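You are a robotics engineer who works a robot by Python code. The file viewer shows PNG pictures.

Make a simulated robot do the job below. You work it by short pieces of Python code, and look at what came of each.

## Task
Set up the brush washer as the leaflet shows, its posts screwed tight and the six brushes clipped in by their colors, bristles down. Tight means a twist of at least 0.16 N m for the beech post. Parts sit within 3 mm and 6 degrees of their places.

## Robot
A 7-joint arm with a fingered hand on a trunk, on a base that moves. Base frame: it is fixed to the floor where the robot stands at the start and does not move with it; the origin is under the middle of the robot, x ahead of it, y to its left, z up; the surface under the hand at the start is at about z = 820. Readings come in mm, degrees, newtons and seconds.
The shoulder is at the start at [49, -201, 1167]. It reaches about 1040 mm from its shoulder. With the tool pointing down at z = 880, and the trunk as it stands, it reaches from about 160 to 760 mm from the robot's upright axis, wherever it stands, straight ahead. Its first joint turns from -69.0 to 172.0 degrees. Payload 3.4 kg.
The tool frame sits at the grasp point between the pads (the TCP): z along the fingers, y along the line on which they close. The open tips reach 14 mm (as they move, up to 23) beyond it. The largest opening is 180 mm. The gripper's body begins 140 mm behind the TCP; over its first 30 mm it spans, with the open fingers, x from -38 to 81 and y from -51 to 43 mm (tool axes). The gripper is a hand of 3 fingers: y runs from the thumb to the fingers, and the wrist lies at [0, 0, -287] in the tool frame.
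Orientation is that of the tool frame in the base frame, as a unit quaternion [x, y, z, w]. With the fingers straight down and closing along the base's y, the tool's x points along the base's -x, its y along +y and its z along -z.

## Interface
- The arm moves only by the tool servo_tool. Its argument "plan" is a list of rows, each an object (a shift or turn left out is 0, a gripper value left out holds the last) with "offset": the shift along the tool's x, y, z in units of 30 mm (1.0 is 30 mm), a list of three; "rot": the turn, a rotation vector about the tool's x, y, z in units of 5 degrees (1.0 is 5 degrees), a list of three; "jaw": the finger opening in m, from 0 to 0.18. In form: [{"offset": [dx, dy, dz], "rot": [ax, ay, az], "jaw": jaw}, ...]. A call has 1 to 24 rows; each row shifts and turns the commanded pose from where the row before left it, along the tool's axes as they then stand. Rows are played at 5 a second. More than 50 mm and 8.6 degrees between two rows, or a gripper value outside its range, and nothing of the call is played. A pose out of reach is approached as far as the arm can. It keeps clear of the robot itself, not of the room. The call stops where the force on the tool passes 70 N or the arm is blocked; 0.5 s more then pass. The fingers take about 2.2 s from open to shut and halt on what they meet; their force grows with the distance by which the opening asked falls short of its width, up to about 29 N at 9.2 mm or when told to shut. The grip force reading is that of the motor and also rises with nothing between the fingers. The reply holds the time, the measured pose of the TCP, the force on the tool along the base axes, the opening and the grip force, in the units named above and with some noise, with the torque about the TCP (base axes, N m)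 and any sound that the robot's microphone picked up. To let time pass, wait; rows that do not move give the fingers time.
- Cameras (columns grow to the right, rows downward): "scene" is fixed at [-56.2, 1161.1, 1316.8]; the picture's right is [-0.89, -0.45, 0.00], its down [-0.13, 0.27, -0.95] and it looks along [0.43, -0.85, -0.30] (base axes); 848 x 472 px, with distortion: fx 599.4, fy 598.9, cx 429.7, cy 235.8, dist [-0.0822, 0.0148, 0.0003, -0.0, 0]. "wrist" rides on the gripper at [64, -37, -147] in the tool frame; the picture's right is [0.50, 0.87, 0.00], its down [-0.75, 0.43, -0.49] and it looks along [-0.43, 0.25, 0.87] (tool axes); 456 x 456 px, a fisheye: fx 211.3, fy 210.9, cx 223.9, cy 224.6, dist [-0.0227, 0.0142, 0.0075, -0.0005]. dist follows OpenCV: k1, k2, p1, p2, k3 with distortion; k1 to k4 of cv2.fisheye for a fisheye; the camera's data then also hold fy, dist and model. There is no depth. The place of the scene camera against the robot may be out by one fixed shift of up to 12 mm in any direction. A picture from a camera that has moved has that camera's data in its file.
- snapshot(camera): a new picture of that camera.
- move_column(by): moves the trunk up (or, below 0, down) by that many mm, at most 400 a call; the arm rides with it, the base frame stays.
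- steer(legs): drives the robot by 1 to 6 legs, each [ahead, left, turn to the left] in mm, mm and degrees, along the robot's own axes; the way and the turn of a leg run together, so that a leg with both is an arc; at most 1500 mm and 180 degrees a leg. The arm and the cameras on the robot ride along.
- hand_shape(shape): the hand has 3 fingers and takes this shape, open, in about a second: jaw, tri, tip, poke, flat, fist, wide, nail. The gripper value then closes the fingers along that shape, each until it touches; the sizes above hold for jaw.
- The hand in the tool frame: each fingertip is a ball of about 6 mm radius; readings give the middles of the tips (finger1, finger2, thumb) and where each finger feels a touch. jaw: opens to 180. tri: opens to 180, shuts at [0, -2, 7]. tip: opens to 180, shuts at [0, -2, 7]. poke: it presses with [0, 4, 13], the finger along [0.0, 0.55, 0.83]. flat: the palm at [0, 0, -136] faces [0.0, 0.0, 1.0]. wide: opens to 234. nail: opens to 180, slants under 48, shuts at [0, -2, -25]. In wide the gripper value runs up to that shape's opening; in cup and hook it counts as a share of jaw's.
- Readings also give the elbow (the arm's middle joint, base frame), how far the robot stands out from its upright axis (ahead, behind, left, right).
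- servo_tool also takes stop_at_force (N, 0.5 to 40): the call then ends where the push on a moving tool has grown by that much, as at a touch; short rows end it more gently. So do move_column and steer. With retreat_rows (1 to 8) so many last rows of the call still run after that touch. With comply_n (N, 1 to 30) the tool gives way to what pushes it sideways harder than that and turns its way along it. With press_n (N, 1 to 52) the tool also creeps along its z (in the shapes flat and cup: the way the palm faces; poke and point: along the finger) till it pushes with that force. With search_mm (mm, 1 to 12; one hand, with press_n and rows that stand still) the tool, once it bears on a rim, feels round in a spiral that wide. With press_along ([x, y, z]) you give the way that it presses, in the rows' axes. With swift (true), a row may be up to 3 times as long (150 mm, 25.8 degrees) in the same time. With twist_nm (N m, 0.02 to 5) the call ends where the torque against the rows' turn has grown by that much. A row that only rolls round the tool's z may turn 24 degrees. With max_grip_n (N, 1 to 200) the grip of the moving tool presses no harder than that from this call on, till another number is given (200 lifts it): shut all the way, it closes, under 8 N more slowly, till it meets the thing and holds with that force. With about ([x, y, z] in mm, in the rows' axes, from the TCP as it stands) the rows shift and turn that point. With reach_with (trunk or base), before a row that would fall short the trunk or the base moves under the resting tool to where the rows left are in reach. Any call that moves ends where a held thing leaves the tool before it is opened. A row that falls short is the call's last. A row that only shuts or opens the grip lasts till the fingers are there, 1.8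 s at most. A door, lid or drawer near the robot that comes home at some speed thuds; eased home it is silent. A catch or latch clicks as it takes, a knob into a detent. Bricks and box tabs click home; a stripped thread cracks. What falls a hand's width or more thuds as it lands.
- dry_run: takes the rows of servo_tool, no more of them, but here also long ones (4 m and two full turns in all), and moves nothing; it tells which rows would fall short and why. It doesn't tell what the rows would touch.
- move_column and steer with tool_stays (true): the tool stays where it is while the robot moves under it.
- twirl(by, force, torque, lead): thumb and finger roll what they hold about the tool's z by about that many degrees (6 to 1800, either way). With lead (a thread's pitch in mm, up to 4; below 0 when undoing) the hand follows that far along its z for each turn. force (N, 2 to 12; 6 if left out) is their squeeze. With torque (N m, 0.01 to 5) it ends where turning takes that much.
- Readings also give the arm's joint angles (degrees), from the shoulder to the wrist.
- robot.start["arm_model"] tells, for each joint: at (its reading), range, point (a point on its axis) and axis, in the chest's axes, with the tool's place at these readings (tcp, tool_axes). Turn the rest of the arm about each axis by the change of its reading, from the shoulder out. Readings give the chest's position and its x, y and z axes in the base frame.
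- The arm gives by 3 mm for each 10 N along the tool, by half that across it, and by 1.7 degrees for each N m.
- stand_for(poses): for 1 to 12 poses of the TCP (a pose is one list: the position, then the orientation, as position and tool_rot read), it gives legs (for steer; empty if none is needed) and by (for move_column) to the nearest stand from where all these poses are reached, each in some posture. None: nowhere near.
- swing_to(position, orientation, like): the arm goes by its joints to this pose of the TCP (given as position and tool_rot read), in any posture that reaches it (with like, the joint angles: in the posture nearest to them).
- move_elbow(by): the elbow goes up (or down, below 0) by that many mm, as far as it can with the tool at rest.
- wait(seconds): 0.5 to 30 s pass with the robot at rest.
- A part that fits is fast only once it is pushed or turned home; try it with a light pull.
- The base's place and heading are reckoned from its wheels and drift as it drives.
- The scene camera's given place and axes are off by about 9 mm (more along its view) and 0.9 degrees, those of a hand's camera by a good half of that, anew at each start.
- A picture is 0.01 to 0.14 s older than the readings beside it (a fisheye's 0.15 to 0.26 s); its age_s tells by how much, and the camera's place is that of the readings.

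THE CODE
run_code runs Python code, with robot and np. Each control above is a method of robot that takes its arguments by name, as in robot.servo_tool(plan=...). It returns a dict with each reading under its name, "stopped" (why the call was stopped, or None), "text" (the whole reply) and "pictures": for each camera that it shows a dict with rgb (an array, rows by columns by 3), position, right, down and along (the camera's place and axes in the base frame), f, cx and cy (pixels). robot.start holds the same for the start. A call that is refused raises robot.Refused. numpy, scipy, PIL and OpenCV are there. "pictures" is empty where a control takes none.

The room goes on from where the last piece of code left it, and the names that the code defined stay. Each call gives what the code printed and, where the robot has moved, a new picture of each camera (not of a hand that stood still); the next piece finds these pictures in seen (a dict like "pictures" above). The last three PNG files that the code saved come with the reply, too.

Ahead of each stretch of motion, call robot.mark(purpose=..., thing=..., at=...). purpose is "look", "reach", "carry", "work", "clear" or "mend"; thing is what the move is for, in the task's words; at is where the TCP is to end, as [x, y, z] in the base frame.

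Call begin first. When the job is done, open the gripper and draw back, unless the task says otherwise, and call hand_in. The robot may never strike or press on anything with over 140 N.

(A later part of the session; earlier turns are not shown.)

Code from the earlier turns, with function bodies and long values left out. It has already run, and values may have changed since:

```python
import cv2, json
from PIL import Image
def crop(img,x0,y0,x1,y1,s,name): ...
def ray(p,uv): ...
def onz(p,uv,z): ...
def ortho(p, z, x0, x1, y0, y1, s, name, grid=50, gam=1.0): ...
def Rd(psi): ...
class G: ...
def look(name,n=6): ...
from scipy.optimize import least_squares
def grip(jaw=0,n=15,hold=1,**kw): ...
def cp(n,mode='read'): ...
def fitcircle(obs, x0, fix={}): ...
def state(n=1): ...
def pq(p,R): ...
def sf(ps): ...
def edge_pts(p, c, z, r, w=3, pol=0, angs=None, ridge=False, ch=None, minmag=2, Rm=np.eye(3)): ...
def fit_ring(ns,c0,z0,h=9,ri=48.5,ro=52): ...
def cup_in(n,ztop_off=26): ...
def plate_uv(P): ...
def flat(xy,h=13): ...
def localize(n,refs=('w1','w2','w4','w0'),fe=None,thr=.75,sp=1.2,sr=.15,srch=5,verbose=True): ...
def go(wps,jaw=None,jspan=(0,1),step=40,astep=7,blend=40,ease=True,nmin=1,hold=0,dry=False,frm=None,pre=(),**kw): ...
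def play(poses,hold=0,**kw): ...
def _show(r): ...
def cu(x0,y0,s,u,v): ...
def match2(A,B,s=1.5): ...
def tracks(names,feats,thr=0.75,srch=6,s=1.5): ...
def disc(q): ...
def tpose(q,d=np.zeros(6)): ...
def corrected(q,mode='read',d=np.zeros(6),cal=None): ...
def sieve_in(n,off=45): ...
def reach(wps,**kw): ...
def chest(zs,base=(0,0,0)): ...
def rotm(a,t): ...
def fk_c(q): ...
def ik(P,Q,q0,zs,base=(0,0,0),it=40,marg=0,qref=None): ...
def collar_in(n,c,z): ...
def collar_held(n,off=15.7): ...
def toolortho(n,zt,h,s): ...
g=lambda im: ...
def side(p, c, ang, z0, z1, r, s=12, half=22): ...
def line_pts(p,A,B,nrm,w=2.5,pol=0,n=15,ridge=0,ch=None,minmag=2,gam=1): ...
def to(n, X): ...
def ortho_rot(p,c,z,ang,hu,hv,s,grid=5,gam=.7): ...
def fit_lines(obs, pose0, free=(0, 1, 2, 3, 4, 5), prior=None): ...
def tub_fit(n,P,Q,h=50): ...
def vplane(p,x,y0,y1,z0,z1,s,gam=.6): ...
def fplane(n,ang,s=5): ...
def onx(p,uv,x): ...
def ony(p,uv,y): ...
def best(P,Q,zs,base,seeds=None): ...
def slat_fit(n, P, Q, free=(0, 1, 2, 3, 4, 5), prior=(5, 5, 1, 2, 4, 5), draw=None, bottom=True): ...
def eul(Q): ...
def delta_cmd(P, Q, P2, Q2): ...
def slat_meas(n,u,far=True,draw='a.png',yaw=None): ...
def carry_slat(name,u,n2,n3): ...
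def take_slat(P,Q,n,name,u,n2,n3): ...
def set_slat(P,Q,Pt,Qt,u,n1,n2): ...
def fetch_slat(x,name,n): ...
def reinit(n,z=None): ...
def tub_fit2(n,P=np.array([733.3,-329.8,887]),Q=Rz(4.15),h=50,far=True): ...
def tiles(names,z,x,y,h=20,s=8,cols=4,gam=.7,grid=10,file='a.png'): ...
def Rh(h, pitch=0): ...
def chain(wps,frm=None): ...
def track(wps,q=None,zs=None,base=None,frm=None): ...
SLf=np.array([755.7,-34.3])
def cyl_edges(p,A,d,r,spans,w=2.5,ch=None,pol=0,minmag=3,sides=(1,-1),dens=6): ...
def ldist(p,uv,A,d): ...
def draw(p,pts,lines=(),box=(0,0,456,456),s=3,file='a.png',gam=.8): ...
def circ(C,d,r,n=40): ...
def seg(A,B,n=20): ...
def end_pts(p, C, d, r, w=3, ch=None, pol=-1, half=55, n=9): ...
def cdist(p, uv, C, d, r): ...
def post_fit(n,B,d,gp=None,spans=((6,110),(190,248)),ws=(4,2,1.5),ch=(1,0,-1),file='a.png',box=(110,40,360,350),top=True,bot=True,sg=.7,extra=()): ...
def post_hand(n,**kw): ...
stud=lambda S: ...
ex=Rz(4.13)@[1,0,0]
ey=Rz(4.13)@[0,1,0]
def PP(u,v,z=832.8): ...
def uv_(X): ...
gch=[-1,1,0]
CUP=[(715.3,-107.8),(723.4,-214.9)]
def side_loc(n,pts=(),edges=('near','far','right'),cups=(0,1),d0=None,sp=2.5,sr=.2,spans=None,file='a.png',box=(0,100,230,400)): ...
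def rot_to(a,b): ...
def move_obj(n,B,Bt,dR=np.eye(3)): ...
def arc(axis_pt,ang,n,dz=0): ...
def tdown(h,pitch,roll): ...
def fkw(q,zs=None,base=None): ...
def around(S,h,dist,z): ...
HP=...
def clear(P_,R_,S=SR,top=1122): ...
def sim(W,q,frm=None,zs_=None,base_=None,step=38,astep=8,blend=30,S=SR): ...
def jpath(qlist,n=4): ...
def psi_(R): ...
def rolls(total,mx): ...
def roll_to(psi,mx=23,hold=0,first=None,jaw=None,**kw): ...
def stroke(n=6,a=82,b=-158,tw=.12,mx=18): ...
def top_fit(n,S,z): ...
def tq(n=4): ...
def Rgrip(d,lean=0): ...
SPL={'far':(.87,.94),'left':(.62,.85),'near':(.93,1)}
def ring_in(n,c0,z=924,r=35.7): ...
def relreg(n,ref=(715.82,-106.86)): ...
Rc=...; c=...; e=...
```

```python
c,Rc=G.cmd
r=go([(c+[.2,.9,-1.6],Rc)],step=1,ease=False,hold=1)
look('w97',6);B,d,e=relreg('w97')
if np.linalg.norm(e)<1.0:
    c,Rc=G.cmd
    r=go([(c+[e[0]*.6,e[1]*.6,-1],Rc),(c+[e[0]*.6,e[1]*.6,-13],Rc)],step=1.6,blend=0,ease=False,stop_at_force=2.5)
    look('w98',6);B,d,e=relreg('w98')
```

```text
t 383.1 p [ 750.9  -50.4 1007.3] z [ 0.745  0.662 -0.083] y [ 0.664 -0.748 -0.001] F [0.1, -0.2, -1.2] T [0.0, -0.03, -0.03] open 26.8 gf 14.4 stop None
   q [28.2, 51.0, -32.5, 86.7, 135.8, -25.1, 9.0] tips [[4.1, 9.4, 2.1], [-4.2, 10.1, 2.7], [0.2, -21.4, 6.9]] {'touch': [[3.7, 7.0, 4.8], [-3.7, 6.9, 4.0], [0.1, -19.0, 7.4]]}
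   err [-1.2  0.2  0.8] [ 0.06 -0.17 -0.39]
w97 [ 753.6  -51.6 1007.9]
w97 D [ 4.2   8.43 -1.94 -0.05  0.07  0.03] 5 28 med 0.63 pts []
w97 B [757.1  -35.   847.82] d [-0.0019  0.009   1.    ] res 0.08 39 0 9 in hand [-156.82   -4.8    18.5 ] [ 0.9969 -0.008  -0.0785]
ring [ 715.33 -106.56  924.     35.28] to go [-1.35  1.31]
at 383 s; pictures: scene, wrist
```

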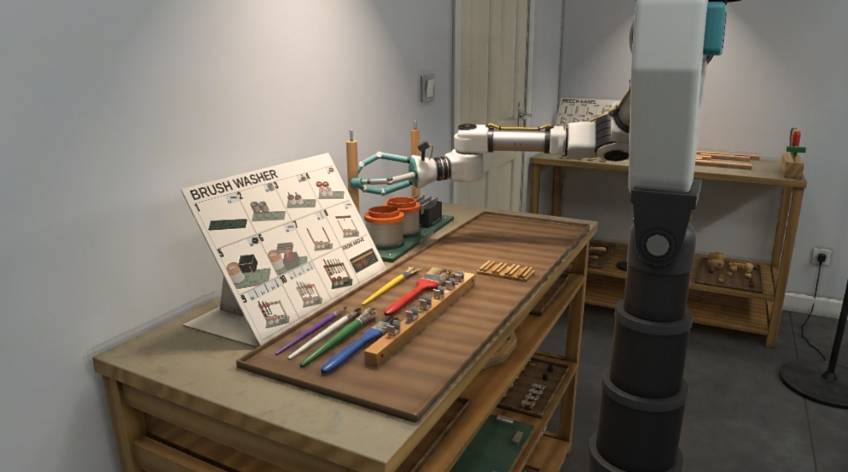

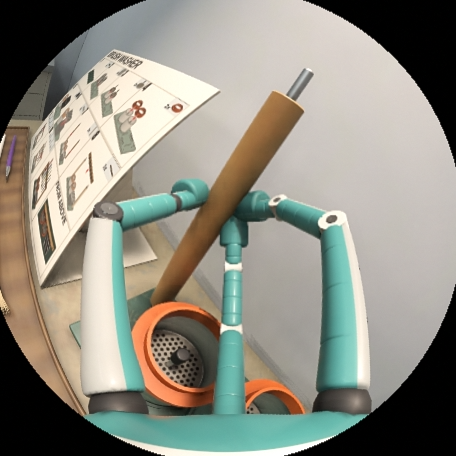

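```python
LUM=[1/3,1/3,1/3]
cand=[('left',PP(-22,209.7),PP(10,209.7),ey,1,LUM),('left2',PP(-112,210.4),PP(-106,210.4),ey,1,LUM),('near',PP(-115.3,187),PP(-115.3,203),-ex,1,LUM),
 ('lf far',np.array([811.5,50,823]),np.array([811.5,100,823]),np.array([1.,0,0]),-1,LUM),('lf side',np.array([770,42,823]),np.array([805,42,823]),np.array([0,-1.,0]),-1,LUM),
 ('lf side2',np.array([640,42,823]),np.array([680,42,823]),np.array([0,-1.,0]),-1,LUM),('table',np.array([855,-130,820.3]),np.array([855,-50,820.3]),np.array([1.,0,0]),-1,[1,0,-1]),
 ('rim',np.array([609,-60,834]),np.array([609,20,834]),np.array([1.,0,0]),-1,[1,-1,0])]
def edges_of(n,defs,w=2.5):
    q=cp(n);return [(nm,line_pts(q,A,B_,nr,w=w,pol=pol,n=max(4,int(np.linalg.norm(B_-A)/4)),ch=ch,minmag=1)) for nm,A,B_,nr,pol,ch in defs]
REFL=[]
for (nm,A,B_,nr,pol,ch),(_,e) in zip(cand,edges_of('w92',cand,4)):
    if len(e)<3: print(nm,'none');continue
    X=np.array([onz(cp('w92'),x,A[2]) for x in e]);t=(B_-A)/np.linalg.norm(B_-A);s_=(X-A)@t;o=(X-A)@nr
    k=np.polyfit(s_,o,1) if np.ptp(s_)>20 else np.array([0,np.median(o)]);sd=np.std(o-np.polyval(k,s_));print(nm,len(e),k.round(3),sd.round(2))
    if sd<.45: REFL.append((nm,A+nr*k[1],B_+nr*np.polyval(k,np.linalg.norm(B_-A)),nr,pol,ch))
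RING=ring_in('w92',CUP[0])[0][0]
def fine(n,d0):
    G.D[n]=np.array(d0,float)
    for w in(2.5,1.5):
        q=cp(n);E=[(x,df[1],df[2]) for df,(_,e) in zip(REFL,edges_of(n,REFL,w)) for x in e]
        C=edge_pts(q,RING[:2],924,RING[3],w=w,pol=1,ch=[1,1,0],angs=np.arange(0,360,6),minmag=6)
        def res(d,raw=False):
            c=corrected(G.pics[n],'read',d);r=[]
            for x,A,B_ in E:
                nn=np.cross(A-c['position'],B_-c['position']);r.append(ray(c,x)@nn/np.linalg.norm(nn)*211)
            for x in C:
                X=onz(c,x,924);r.append((np.linalg.norm(X[:2]-RING[:2])-RING[3])*1.2)
            r=np.array(r)
            if raw: return r
            r=r/.2;return np.r_[np.sign(r)*np.sqrt(np.log1p(r*r))*.7,(d[:3]-G.D['w92'][:3])/1.5,(d[3:]-G.D['w92'][3:])/.2]
        s=least_squares(res,G.D[n]);G.D[n]=s.x
    B,d=post_hand(n,spans=((20,105),(190,248)),ws=(2,1.5),bot=False,file=None)
    e=np.array([755.83,-34.3])-B[:2];print('   D',s.x.round(2),'med',np.median(abs(res(s.x,True))).round(2),'to go',e.round(2));return B,d,e
for n in['w93','w94','w95','w96','w97']: B,d,e=fine(n,G.D[n])
```

```text
left 8 [-0.011  0.217] 0.16
left2 4 [0.   0.05] 0.12
near 4 [0.   0.05] 0.08
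lf far 12 [ 0.014 -0.072] 0.24
lf side 8 [0.    0.292] 0.11
lf side2 9 [ 0.014 -1.498] 0.19
table 15 [ 0.021 -1.764] 0.76
rim 20 [0.011 2.564] 0.29
w93 B [755.9  -34.4  856.14] d [0.0043 0.0026 1.    ] res 0.08 38 0 9 in hand [-156.96   -5.8    18.58] [ 0.9968 -0.0016 -0.0796]
   D [ 3.28  8.49  0.01 -0.11  0.18  0.04] med 0.1 to go [-0.07  0.1 ]
w94 B [753.24 -35.09 846.93] d [0.0053 0.0021 1.    ] res 0.08 38 0 9 in hand [-156.67   -5.96   18.09] [ 0.9969 -0.001  -0.0789]
   D [ 4.97  7.45  0.14 -0.11  0.18 -0.02] med 0.12 to go [2.59 0.79]
w95 B [754.19 -34.48 846.93] d [0.0039 0.0045 1.    ] res 0.1 38 0 9 in hand [-156.65   -5.4    18.84] [ 0.9968 -0.0041 -0.0795]
   D [ 3.61  7.81 -0.56 -0.07  0.21 -0.18] med 0.13 to go [1.64 0.18]
w96 B [754.89 -36.73 849.37] d [0.0061 0.0119 0.9999] res 0.11 38 0 9 in hand [-156.95   -5.02   17.49] [ 0.9972 -0.0069 -0.0739]
   D [ 3.48  9.23 -1.02 -0.11  0.2  -0.15] med 0.11 to go [0.94 2.43]
w97 B [757.01 -36.07 849.37] d [4.0e-04 9.1e-03 1.0e+00] res 0.11 39 0 9 in hand [-156.84   -4.83   18.69] [ 0.9968 -0.0079 -0.0802]
   D [ 4.53  7.43 -0.33 -0.12  0.27 -0.03] med 0.1 to go [-1.18  1.77]
at 383 s; pictures: none, as the robot has not moved
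```

```python
c,Rc=G.cmd
r=go([(c+[-.6,1.7,-.3],Rc),(c+[-.6,1.7,-14],Rc)],step=1.7,blend=0,ease=False,stop_at_force=2.5)
look('w98',6);B,d,e=fine('w98',G.D['w97'])
```

```text
t 385.4 p [752.3 -49.2 995. ] z [ 0.742  0.665 -0.081] y [ 0.667 -0.745 -0.002] F [-3.4, -1.9, -1.5] T [0.01, 0.0, 0.06] open 27.0 gf 14.2 stop stopped in row 9: the force on the tool changed by as much as was asked; the commanded pose now lies on the row's line, as far along as the tool got
   q [27.6, 49.6, -31.7, 85.3, 135.5, -26.1, 7.8] tips [[4.1, 9.4, 2.1], [-4.2, 10.1, 2.7], [0.2, -21.4, 6.9]] {'touch': [[2.2, 8.7, 3.3], [-2.6, 8.0, 3.8], [-0.2, -18.8, 6.4]]}
   err [ 0.8 -0.3  0. ] [ 0.17 -0.21 -0.14]
w98 [753.  -51.2 997.5]
w98 B [754.45 -34.73 838.19] d [0.0121 0.005  0.9999] res 0.11 37 0 9 in hand [-157.08   -5.88   16.53] [ 9.974e-01  7.000e-04 -7.190e-02]
   D [ 3.86  8.09 -0.15 -0.02  0.24 -0.04] med 0.12 to go [1.38 0.43]
at 385 s; pictures: scene, wrist
```

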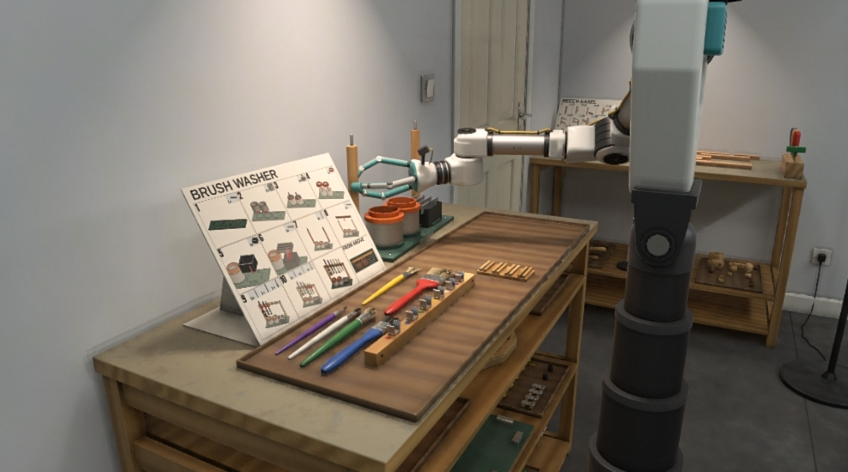

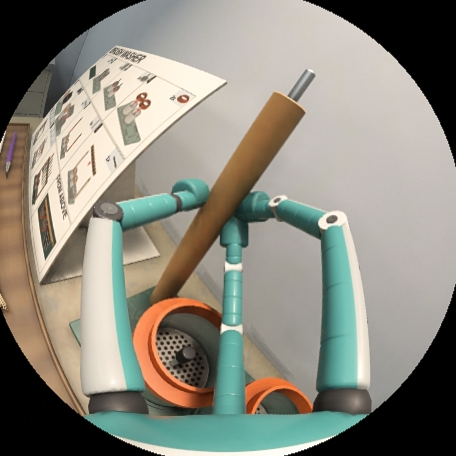

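```python
base=tuple(G.last['robot x, y, heading']);zs=G.last['chest position'][2];q=np.array(G.last['joint angles']);c,Rc=G.cmd
SC_=SLf-np.array([4,8.])
W=[(c-Rc[:,2]*38+[0,0,8],Rc),([690,-90,1065],tdown(50,30,-45)),([700,-65,1132],tdown(55,66,-120)),([740,-46,1148],Rd(55)),([*SC_,1140],Rd(85)),([*SC_,1118],Rd(95))]
ps,qs,me=sim(W,q,zs_=zs,base_=base);print(me,len(ps),reach(W+[([*SC_,1078],None)]));print(qs[::3].round(),qs[-1].round())
print(np.array([clear(a[0],a[1],S=SC_,top=1120) for a in ps]).round().astype(int).T)
print('max y of hand',max((a[0]+HP@a[1].T)[:,1].max() for a in ps[:14]))
```

```text
0.2468248251782068 33 True
[[  28.   50.  -32.   85.  136.  -26.    8.]
 [  27.   57.  -32.   90.  133.  -31.    6.]
 [  37.   64.  -40.   96.  119.  -35.    7.]
 [  45.   66.  -44.  100.  106.  -46.    3.]
 [  55.   60.  -46.   95.  102.  -63.  -13.]
 [  64.   55.  -49.   92.   96.  -77.  -28.]
 [  72.   50.  -54.   91.   89.  -86.  -42.]
 [  79.   43.  -58.   83.   86.  -95.  -63.]
 [  85.   34.  -64.   71.   84. -103.  -87.]
 [  89.   26.  -70.   61.   80. -106. -111.]
 [  90.   24.  -72.   57.   80. -105. -136.]
 [  89.   24.  -73.   57.   80. -103. -153.]] [  89.   24.  -73.   57.   80. -103. -153.]
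[[ 100  116  123  125  128  130  133  135  134  130  127  124  122  117
   114  112  111  112  113  111  108  107  108  103   90   77   66   57
    49   43   40   39   40]
 [  -2   18   20   19   20   24   29   35   40   43   47   40   33   26
    19   11    4    1    4    6   10   15   20   16   12    9    6    3
    -1   -4  -11  -12  -12]
 [ 941  955  972  990 1004 1017 1022 1027 1031 1036 1040 1046 1052 1059
  1066 1075 1083 1092 1101 1106 1111 1115 1119 1123 1127 1130 1133 1132
  1130 1128 1121 1110 1104]]
max y of hand -16.53352251085164
at 385 s; pictures: scene, wrist
```

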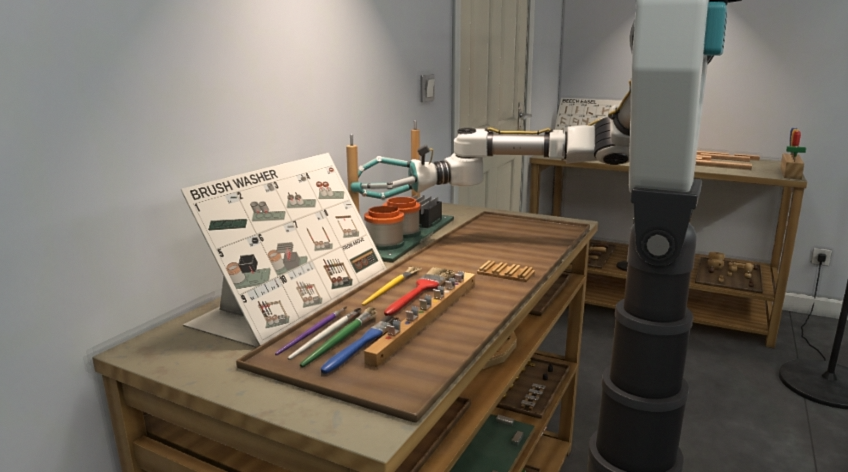

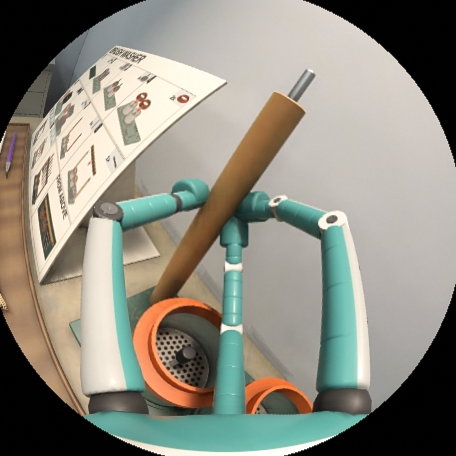

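```python
W[2]=([688,-70,1135],tdown(55,66,-120))
if reach(W+[([*SC_,1078],None)]):
    robot.mark(purpose='clear',thing='second beech post',at=W[0][0].tolist())
    r=play([(c+[-.7,-.4,1],Rc,.044)],hold=2)
    robot.mark(purpose='reach',thing='second beech post',at=[*SC_,1082])
    r=go(W,step=36,astep=8.3,blend=26,hold=1)
    look('w99',6);G.D['w99']=np.array([4,8,0,0,0,0.]);localize('w99',sp=2.5)
    tiles(['w99'],1092,756,-34,h=40,s=10,cols=1,grid=5);print(cp('w99')['P'])
```

```text
t 386.8 p [751.4 -47.3 998.3] z [ 0.744  0.663 -0.081] y [ 0.665 -0.746 -0.002] F [0.3, 0.1, 0.4] T [-0.02, 0.0, 0.0] open 44.2 gf 0.0 stop None
   q [27.6, 49.8, -31.9, 85.7, 135.4, -25.7, 8.0] tips [[25.2, 13.8, 6.6], [-25.5, 15.4, 7.6], [-0.1, -27.9, 7.2]] {'mean force': [-0.04, -0.99, -0.37]}
   err [0.6 2.  2.3] [ 0.17 -0.21 -0.29]
t 394.6 p [ 752.3  -42.2 1120.4] z [ 0.002 -0.004 -1.   ] y [-0.997 -0.081 -0.001] F [-0.9, 0.3, 0.9] T [0.01, 0.01, -0.01] open 43.5 gf 0.0 stop None
   q [86.9, 24.3, -70.5, 60.0, 77.4, -104.1, -151.3] tips [[24.1, 13.9, 6.9], [-23.8, 14.4, 6.7], [-0.1, -27.9, 7.2]] {}
   err [0.6 0.1 2.4] [-0.24 -0.09 -0.38]
w99 [ 752.6  -42.8 1121.8]
loc w99 3 D [ 1.56  6.55  0.49 -0.03  0.06  0.01] med 0.2
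[ 754.4438093   -35.87114967 1121.48070639]
at 395 s; pictures: scene, wrist, a.png
```

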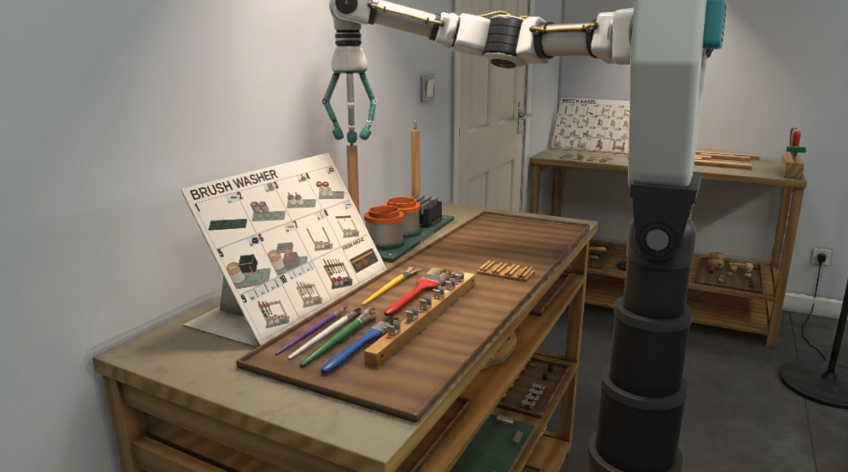

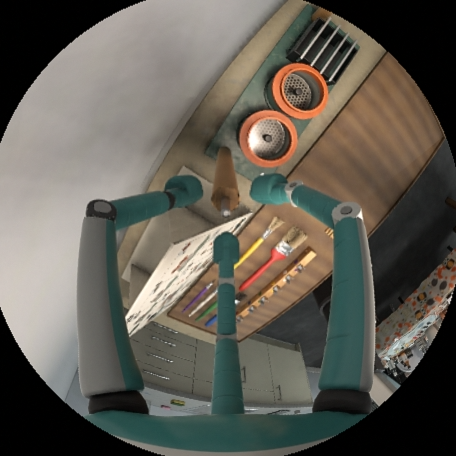

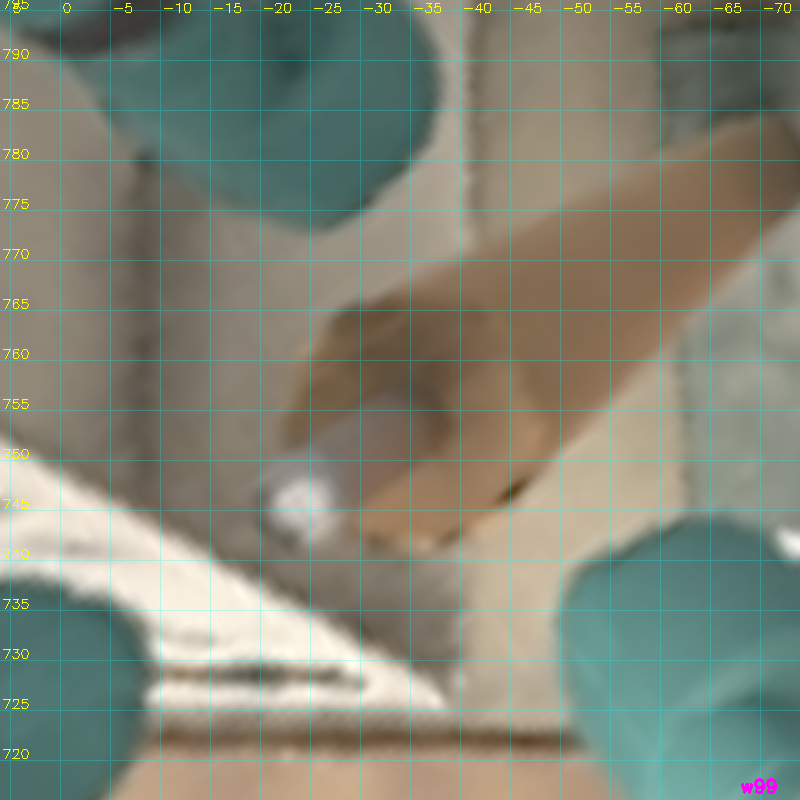

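```python
t=to('w99',[753.9,-35.2,1082]);G.psi=95
r=go([(t+[0,0,16],None),(t,None)],jaw=36,jspan=(.5,1),step=9,blend=0,stop_at_force=4)
if not r['stopped']:
    robot.mark(purpose='work',thing='second beech post',at=t.tolist())
    r=grip(0,6,hold=0)
    r=roll_to(-218,mx=20,twist_nm=.12)
    print(r['text'][:420])
```

```text
t 396.8 p [ 751.5  -41.4 1080.2] z [ 0.002 -0.004 -1.   ] y [-0.997 -0.081 -0.001] F [-0.3, -0.2, -0.5] T [0.0, -0.03, 0.03] open 35.0 gf 0.1 stop None
   q [83.4, 25.0, -70.8, 61.4, 76.0, -101.2, -150.8] tips [[20.9, 12.4, 6.6], [-21.3, 13.5, 7.4], [0.2, -23.7, 7.9]] {}
   err [0.3 0.2 1.7] [-0.24 -0.09 -0.38]
t 398.0 p [ 752.3  -41.2 1079.2] z [ 0.002 -0.004 -1.   ] y [-0.997 -0.081 -0.001] F [1.9, -0.2, 0.3] T [-0.01, 0.0, -0.01] open 19.6 gf 4.2 stop None
   q [83.4, 24.9, -70.8, 61.3, 75.9, -101.2, -150.8] tips [[14.9, 8.2, 6.9], [-14.1, 8.9, 6.9], [-0.1, -16.4, 7.6]] {'mean force': [0.92, 0.06, 0.31], 'touch': [[11.3, 6.6, 6.6], [-10.1, 5.9, 7.2], [0.0, -12.0, 7.9]]}
t 402.0 p [ 752.3  -41.2 1078.9] z [ 0.001  0.004 -1.   ] y [-0.618 -0.786 -0.004] F [1.5, 1.8, -0.6] T [0.01, -0.01, 0.03] open 20.3 gf 4.3 stop None
   q [70.8, 13.8, -36.4, 57.5, 43.4, -114.9, 151.2] tips [[15.0, 8.0, 7.5], [-13.9, 8.3, 8.4], [-0.1, -16.4, 7.6]] {'touch': [[11.5, 5.8, 7.2], [-11.1, 5.9, 7.7], [-0.1, -13.0, 7.7]]}
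   err [1.1 0.4 0.4] [ 0.22 -0.07 -0.17]
time_s: 402.0
position: [752.3, -41.2, 1078.9]
tool_rot: [0.945, -0.327, 0.0, -0.002]
force: [1.5, 1.8, -0.6]
wrist_torque: [0.01, -0.01, 0.03]
opening: 20.3
gripper_force: 4.3
shape: tri
fingertips: [[15.0, 8.0, 7.5], [-13.9, 8.3, 8.4], [-0.1, -16.4, 7.6]]
touch: [[11.5, 5.8, 7.2], [-11.1, 5.9, 7.7], [-0.1, -13.0, 7.7]]
joint angles: [70.8, 13.8, -36.4, 57.5, 43.4, -114.9, 151.2]
elbow: [408.0, -87.8, 1238.1]
joints
at 402 s; pictures: scene, wrist
```

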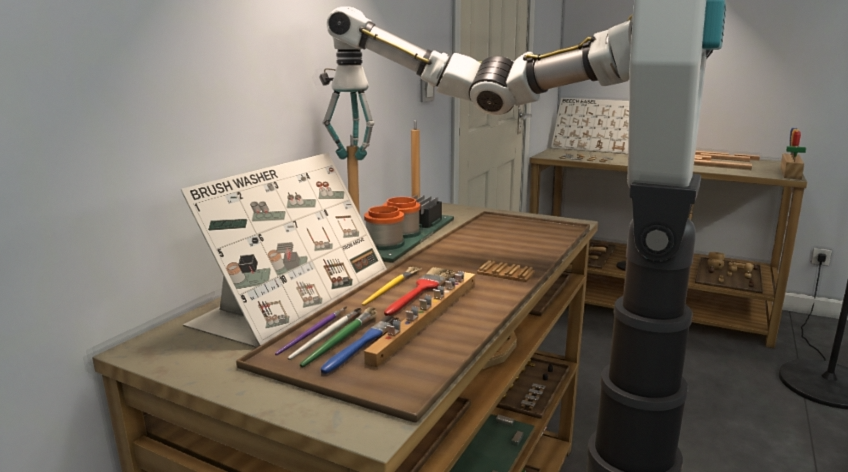

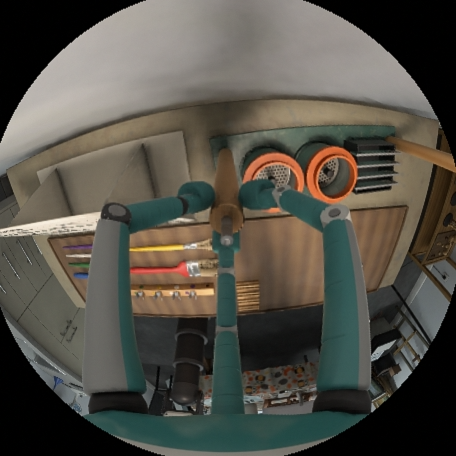

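```python
for i in range(3):
    r=stroke(n=6,a=95,b=-218,tw=.12,mx=20)
    if r['stopped']: break
```

```text
t 403.1 p [ 752.1  -41.3 1079.4] z [ 0.001  0.002 -1.   ] y [-0.617 -0.787 -0.002] F [0.2, -0.6, 1.1] T [0.03, -0.05, 0.02] open 34.9 gf 0.0 stop None
   q [70.9, 13.7, -36.5, 57.3, 43.4, -115.0, 151.2] tips [[20.6, 11.5, 6.6], [-20.9, 11.2, 7.3], [0.8, -23.4, 7.5]] {'mean force': [0.47, 0.27, -0.02]}
t 406.7 p [ 750.5  -41.6 1079.8] z [-0.001  0.001 -1.   ] y [-0.997 -0.081  0.001] F [0.2, 0.1, 0.3] T [0.0, 0.01, -0.04] open 35.3 gf 0.1 stop None
   q [84.0, 25.2, -71.4, 61.3, 76.9, -101.0, -150.9] tips [[20.6, 11.5, 6.6], [-20.9, 11.2, 7.3], [0.8, -23.4, 7.5]] {}
   err [-0.7  0.   1.3] [ 0.08  0.08 -0.38]
t 407.8 p [ 751.6  -42.8 1079.3] z [-0.001  0.001 -1.   ] y [-0.997 -0.078  0.001] F [0.2, -0.2, 0.5] T [0.02, -0.04, -0.03] open 24.5 gf 6.0 stop None
   q [83.9, 25.2, -71.4, 61.4, 76.9, -101.0, -150.8] tips [[13.9, 7.5, 7.0], [-14.8, 8.1, 6.8], [0.5, -18.6, 7.0]] {'mean force': [0.28, 0.11, 0.16], 'touch': [[10.1, 3.7, 7.2], [-11.0, 5.6, 7.0], [-1.0, -13.9, 6.7]]}
t 412.3 p [ 751.9  -42.7 1079.1] z [ 0.002 -0.001 -1.   ] y [-0.62  -0.785 -0.001] F [2.3, -0.6, -1.1] T [0.03, -0.03, 0.02] open 24.0 gf 6.3 stop None
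   q [70.3, 13.5, -35.6, 58.1, 42.5, -115.4, 151.4] tips [[13.9, 7.5, 7.0], [-14.1, 7.7, 7.0], [0.5, -18.6, 7.0]] {'touch': [[11.0, 6.2, 6.7], [-9.7, 5.8, 6.9], [0.7, -12.7, 6.2]]}
   err [ 0.7 -1.1  0.6] [-0.04 -0.11 -0.28]
psi -218 False []
t 414.3 p [ 750.2  -41.7 1080.6] z [ 0.003  0.001 -1.   ] y [-0.62  -0.785 -0.003] F [0.2, -0.5, 0.9] T [0.01, 0.03, 0.02] open 34.9 gf 0.1 stop None
   q [70.4, 13.5, -35.6, 57.9, 42.5, -115.3, 151.2] tips [[20.8, 12.3, 7.0], [-20.5, 12.5, 7.1], [0.1, -23.0, 6.5]] {'mean force': [0.55, -0.08, -0.95]}
t 417.9 p [ 751.4  -39.9 1079.9] z [ 0.003  0.003 -1.   ] y [-0.996 -0.086 -0.003] F [0.4, -0.1, -0.7] T [-0.03, -0.01, 0.03] open 34.9 gf 0.2 stop None
   q [83.9, 25.6, -71.6, 62.0, 77.2, -100.6, -150.9] tips [[20.8, 12.3, 7.0], [-20.5, 12.5, 7.1], [0.1, -23.0, 6.5]] {}
   err [0.2 1.7 1.4] [ 0.17 -0.15 -0.06]
t 419.1 p [ 751.2  -40.2 1079.7] z [ 0.003  0.006 -1.   ] y [-0.996 -0.085 -0.003] F [0.2, 0.1, 0.2] T [-0.02, -0.02, -0.01] open 23.2 gf 4.0 stop None
   q [83.8, 25.6, -71.5, 62.0, 77.2, -100.6, -150.8] tips [[14.0, 8.1, 7.1], [-14.0, 7.7, 6.4], [0.4, -18.6, 7.4]] {'mean force': [-0.06, -0.16, 0.07], 'touch': [[10.9, 5.1, 6.5], [-10.9, 4.1, 6.9], [0.6, -14.9, 6.0]]}
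t 423.1 p [ 752.4  -42.6 1078.5] z [ 0.006 -0.    -1.   ] y [-0.618 -0.786 -0.004] F [0.7, -1.8, -0.1] T [-0.03, 0.01, 0.07] open 24.6 gf 4.7 stop None
   q [70.6, 14.1, -36.8, 58.0, 43.8, -114.8, 151.6] tips [[12.1, 8.3, 6.7], [-14.0, 7.7, 6.4], [0.4, -18.6, 7.4]] {'touch': [[9.3, 6.2, 7.0], [-11.9, 5.1, 6.8], [-0.7, -14.9, 7.0]]}
   err [ 1.2 -1.  -0. ] [-0.   -0.36 -0.17]
psi -218 False []
t 424.4 p [ 751.5  -40.7 1080. ] z [ 0.006 -0.    -1.   ] y [-0.618 -0.786 -0.004] F [0.5, -0.2, 0.3] T [0.02, 0.0, -0.06] open 34.1 gf 0.0 stop None
   q [70.7, 14.0, -36.8, 57.9, 43.8, -114.9, 151.6] tips [[19.7, 12.2, 7.2], [-20.0, 11.6, 7.6], [0.3, -24.2, 7.3]] {'mean force': [0.22, -0.95, -0.19]}
t 428.0 p [ 751.5  -41.1 1080. ] z [ 0.004  0.002 -1.   ] y [-0.996 -0.089 -0.004] F [-0.6, -0.3, 0.2] T [0.01, 0.04, 0.01] open 34.3 gf 0.0 stop None
   q [84.5, 25.7, -72.4, 61.9, 77.8, -100.3, -150.9] tips [[21.2, 11.7, 6.9], [-20.7, 11.5, 7.4], [-0.1, -24.2, 7.9]] {}
   err [0.3 0.5 1.5] [ 0.09 -0.24  0.11]
t 429.3 p [ 751.4  -41.1 1078.9] z [ 0.004  0.004 -1.   ] y [-0.996 -0.086 -0.004] F [0.5, 0.2, 0.4] T [0.0, 0.0, 0.06] open 21.1 gf 5.9 stop None
   q [84.4, 25.7, -72.4, 61.9, 77.8, -100.3, -150.9] tips [[14.1, 8.2, 7.0], [-14.7, 9.1, 6.7], [-0.5, -16.7, 7.3]] {'mean force': [0.73, 0.14, 0.07], 'touch': [[9.9, 6.5, 7.5], [-10.5, 5.9, 7.1], [-0.3, -13.0, 7.7]]}
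t 433.9 p [ 751.5  -41.2 1078.8] z [ 0.005  0.002 -1.   ] y [-0.615 -0.789 -0.005] F [-0.1, -0.9, -1.0] T [0.02, -0.02, 0.01] open 20.3 gf 5.3 stop None
   q [71.0, 14.8, -38.3, 58.3, 45.5, -114.3, 152.2] tips [[14.1, 8.2, 7.0], [-15.1, 7.9, 7.6], [0.5, -16.6, 8.8]] {'touch': [[11.3, 6.5, 6.9], [-10.3, 6.4, 6.9], [0.0, -13.6, 8.2]]}
   err [0.3 0.4 0.3] [ 0.14 -0.29  0.08]
psi -218 False []
at 434 s; pictures: scene, wrist
```

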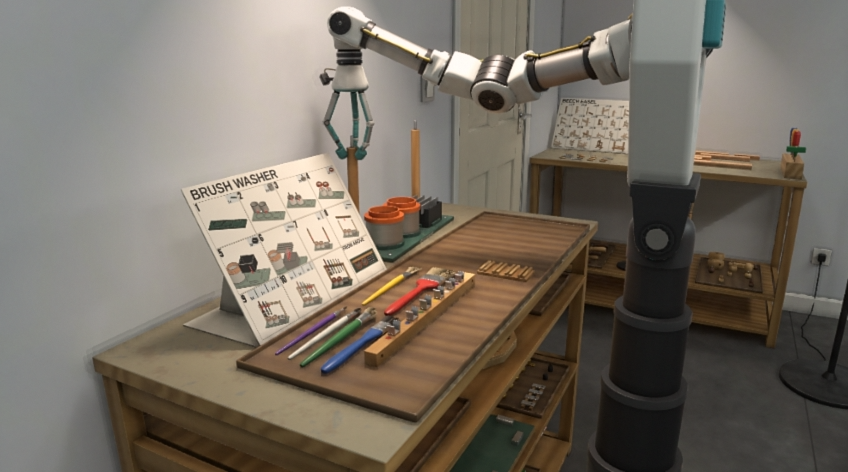

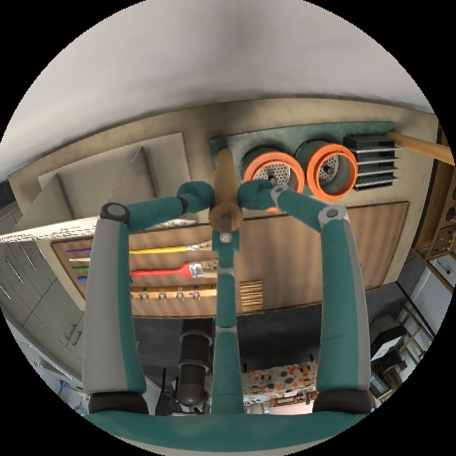

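```python
r=stroke(n=7,a=95,b=-218,tw=.11,mx=13)
```

```text
t 435.7 p [ 751.8  -41.6 1080.8] z [ 0.005  0.002 -1.   ] y [-0.615 -0.789 -0.005] F [1.2, 0.5, 0.9] T [-0.02, 0.0, 0.03] open 33.2 gf 0.0 stop None
   q [71.0, 14.7, -38.3, 58.2, 45.5, -114.4, 152.2] tips [[21.1, 12.4, 7.9], [-20.5, 12.2, 8.4], [0.0, -23.1, 8.1]] {'mean force': [0.39, 0.08, -1.39]}
t 439.2 p [ 751.7  -41.3 1079.5] z [ 0.003  0.006 -1.   ] y [-0.996 -0.086 -0.003] F [-0.2, 0.1, 0.5] T [0.01, -0.01, -0.02] open 33.2 gf 0.0 stop None
   q [83.5, 25.4, -71.1, 61.6, 76.6, -100.6, -151.2] tips [[21.1, 12.4, 7.9], [-20.5, 12.2, 8.4], [0.0, -23.1, 8.1]] {}
   err [0.5 0.3 1. ] [ 0.33 -0.15 -0.06]
t 440.5 p [ 752.1  -41.1 1079.1] z [ 0.004  0.004 -1.   ] y [-0.997 -0.083 -0.004] F [0.9, -0.1, -1.1] T [0.0, -0.03, 0.0] open 19.5 gf 6.4 stop None
   q [83.5, 25.4, -71.0, 61.7, 76.6, -100.6, -151.0] tips [[14.0, 8.7, 7.3], [-14.9, 9.2, 7.6], [-0.3, -17.0, 8.2]] {'mean force': [0.49, 0.06, 0.1], 'touch': [[11.3, 6.3, 7.0], [-10.7, 7.2, 6.9], [-0.8, -12.9, 7.9]]}
t 444.6 p [ 751.6  -38.6 1078.5] z [ 0.003 -0.001 -1.   ] y [ 0.917 -0.399  0.003] F [2.0, 2.3, 0.1] T [-0.05, -0.06, 0.09] open 20.9 gf 6.9 stop stopped in row 18: the torque grew by the amount asked; the commanded pose is now the measured one
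   q [75.9, 20.4, -52.9, 60.2, 60.6, -109.2, 53.5] tips [[13.5, 7.7, 6.8], [-14.6, 11.7, 8.4], [0.1, -16.0, 6.9]] {'touch': [[10.3, 6.0, 7.3], [-11.8, 8.2, 7.6], [-0.9, -11.8, 6.3]]}
   err [0. 0. 0.] [0. 0. 0.]
psi -113.51017126792982 False []
at 445 s; pictures: scene, wrist
```

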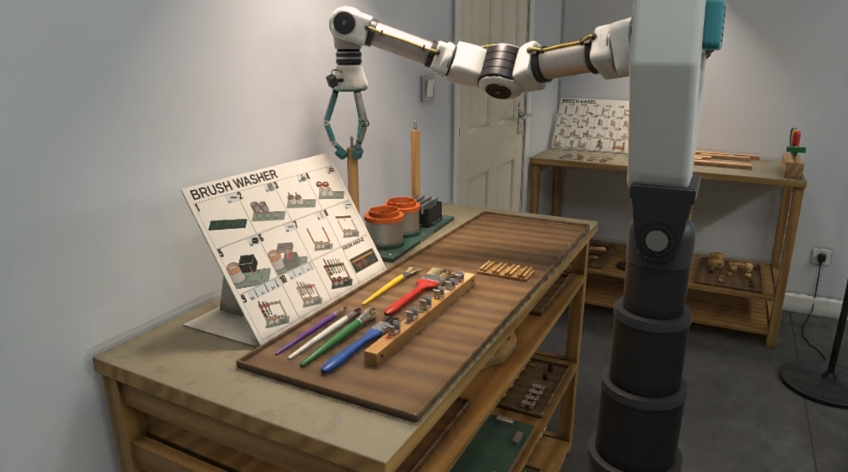

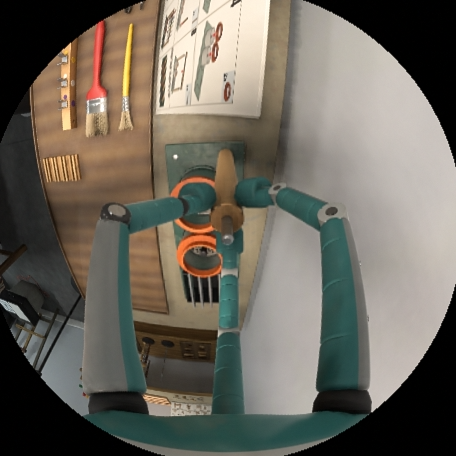

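```python
r=grip(0,18,hold=1);T0=(r['wrist_torque'][2]+.11)/2
r=roll_to(G.psi-18,mx=3,twist_nm=float(np.clip(.265-T0,.05,.17)));print(G.psi)
tq(3);print([l for l in r['text'].split('\n') if 'sound' in l or 'crack' in l])
```

```text
t 445.3 p [ 751.9  -38.4 1078.2] z [ 0.003 -0.001 -1.   ] y [ 0.918 -0.397  0.003] F [2.2, 2.9, -0.2] T [0.02, -0.07, 0.13] open 20.8 gf 18.0 stop None
   q [75.9, 20.5, -52.9, 60.2, 60.6, -109.1, 53.4] tips [[12.5, 5.3, 7.2], [-15.3, 10.6, 7.1], [0.1, -14.8, 6.0]] {'mean force': [2.18, 2.68, 0.07], 'touch': [[10.5, 5.2, 7.5], [-11.8, 8.8, 7.1], [-1.7, -11.6, 6.9]]}
t 447.1 p [ 752.1  -38.2 1078.2] z [ 0.003 -0.001 -1.   ] y [ 0.842 -0.539  0.003] F [3.8, 1.2, -0.8] T [-0.06, -0.02, 0.26] open 20.9 gf 18.0 stop stopped in row 5: the torque grew by the amount asked; the commanded pose is now the measured one
   q [75.2, 20.0, -51.3, 60.3, 59.1, -109.7, 62.2] tips [[12.7, 6.7, 7.0], [-15.3, 10.6, 7.1], [0.1, -14.8, 6.0]] {'touch': [[9.6, 5.7, 7.7], [-13.1, 7.9, 6.8], [-0.8, -12.3, 6.8]]}
   err [0. 0. 0.] [0. 0. 0.]
-122.61448638585182
[0.24 0.26 0.22] [ 0.003 -0.04   0.24 ] [3.07 2.6  0.03]
[]
at 449 s; pictures: scene, wrist
```

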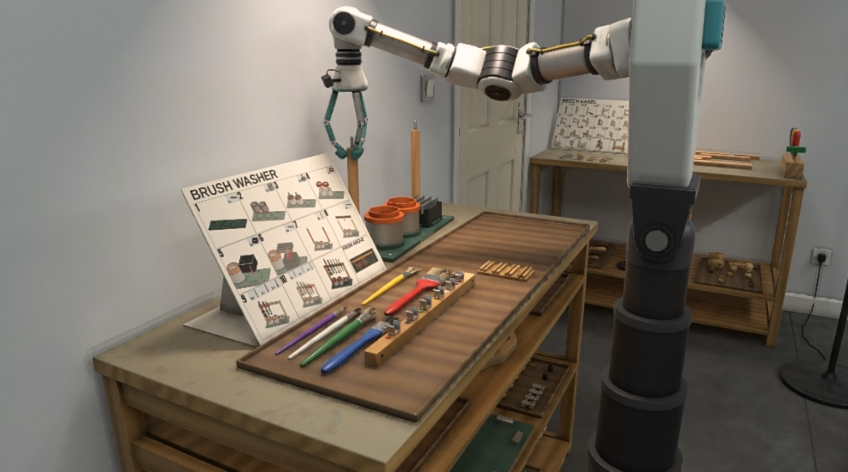

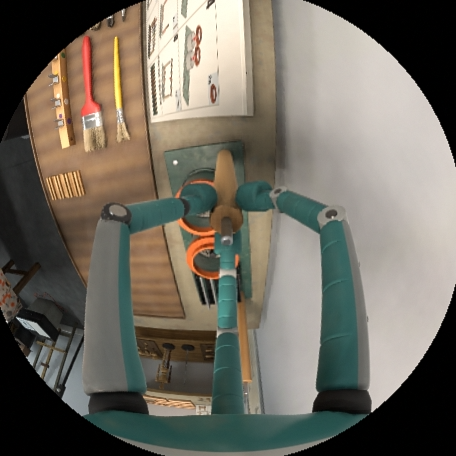

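```python
look('w100',6)
ims=[]
for n in ['w67','w82','w84']:
    im=ortho(cp(n),849.5,395,450,20,440,4.5,None,grid=10,gam=.9).copy();cv2.putText(im,n,(60,240),0,.6,(255,0,255),2);ims.append(im)
for n in ['w67','w68']:
    im=vplane(cp(n),406.5,20,440,820,880,4.5,gam=.6);ims.append(im)
Image.fromarray(np.vstack(ims)).save('a.png')
crop(G.pics['w84']['rgb'],235,50,430,290,6,'b.png')
crop(G.pics['w68']['rgb'],290,70,450,250,7,'c.png')
```

```text
w100 [ 753.9  -38.  1079.6]
at 449 s; pictures: a.png, b.png, c.png
```

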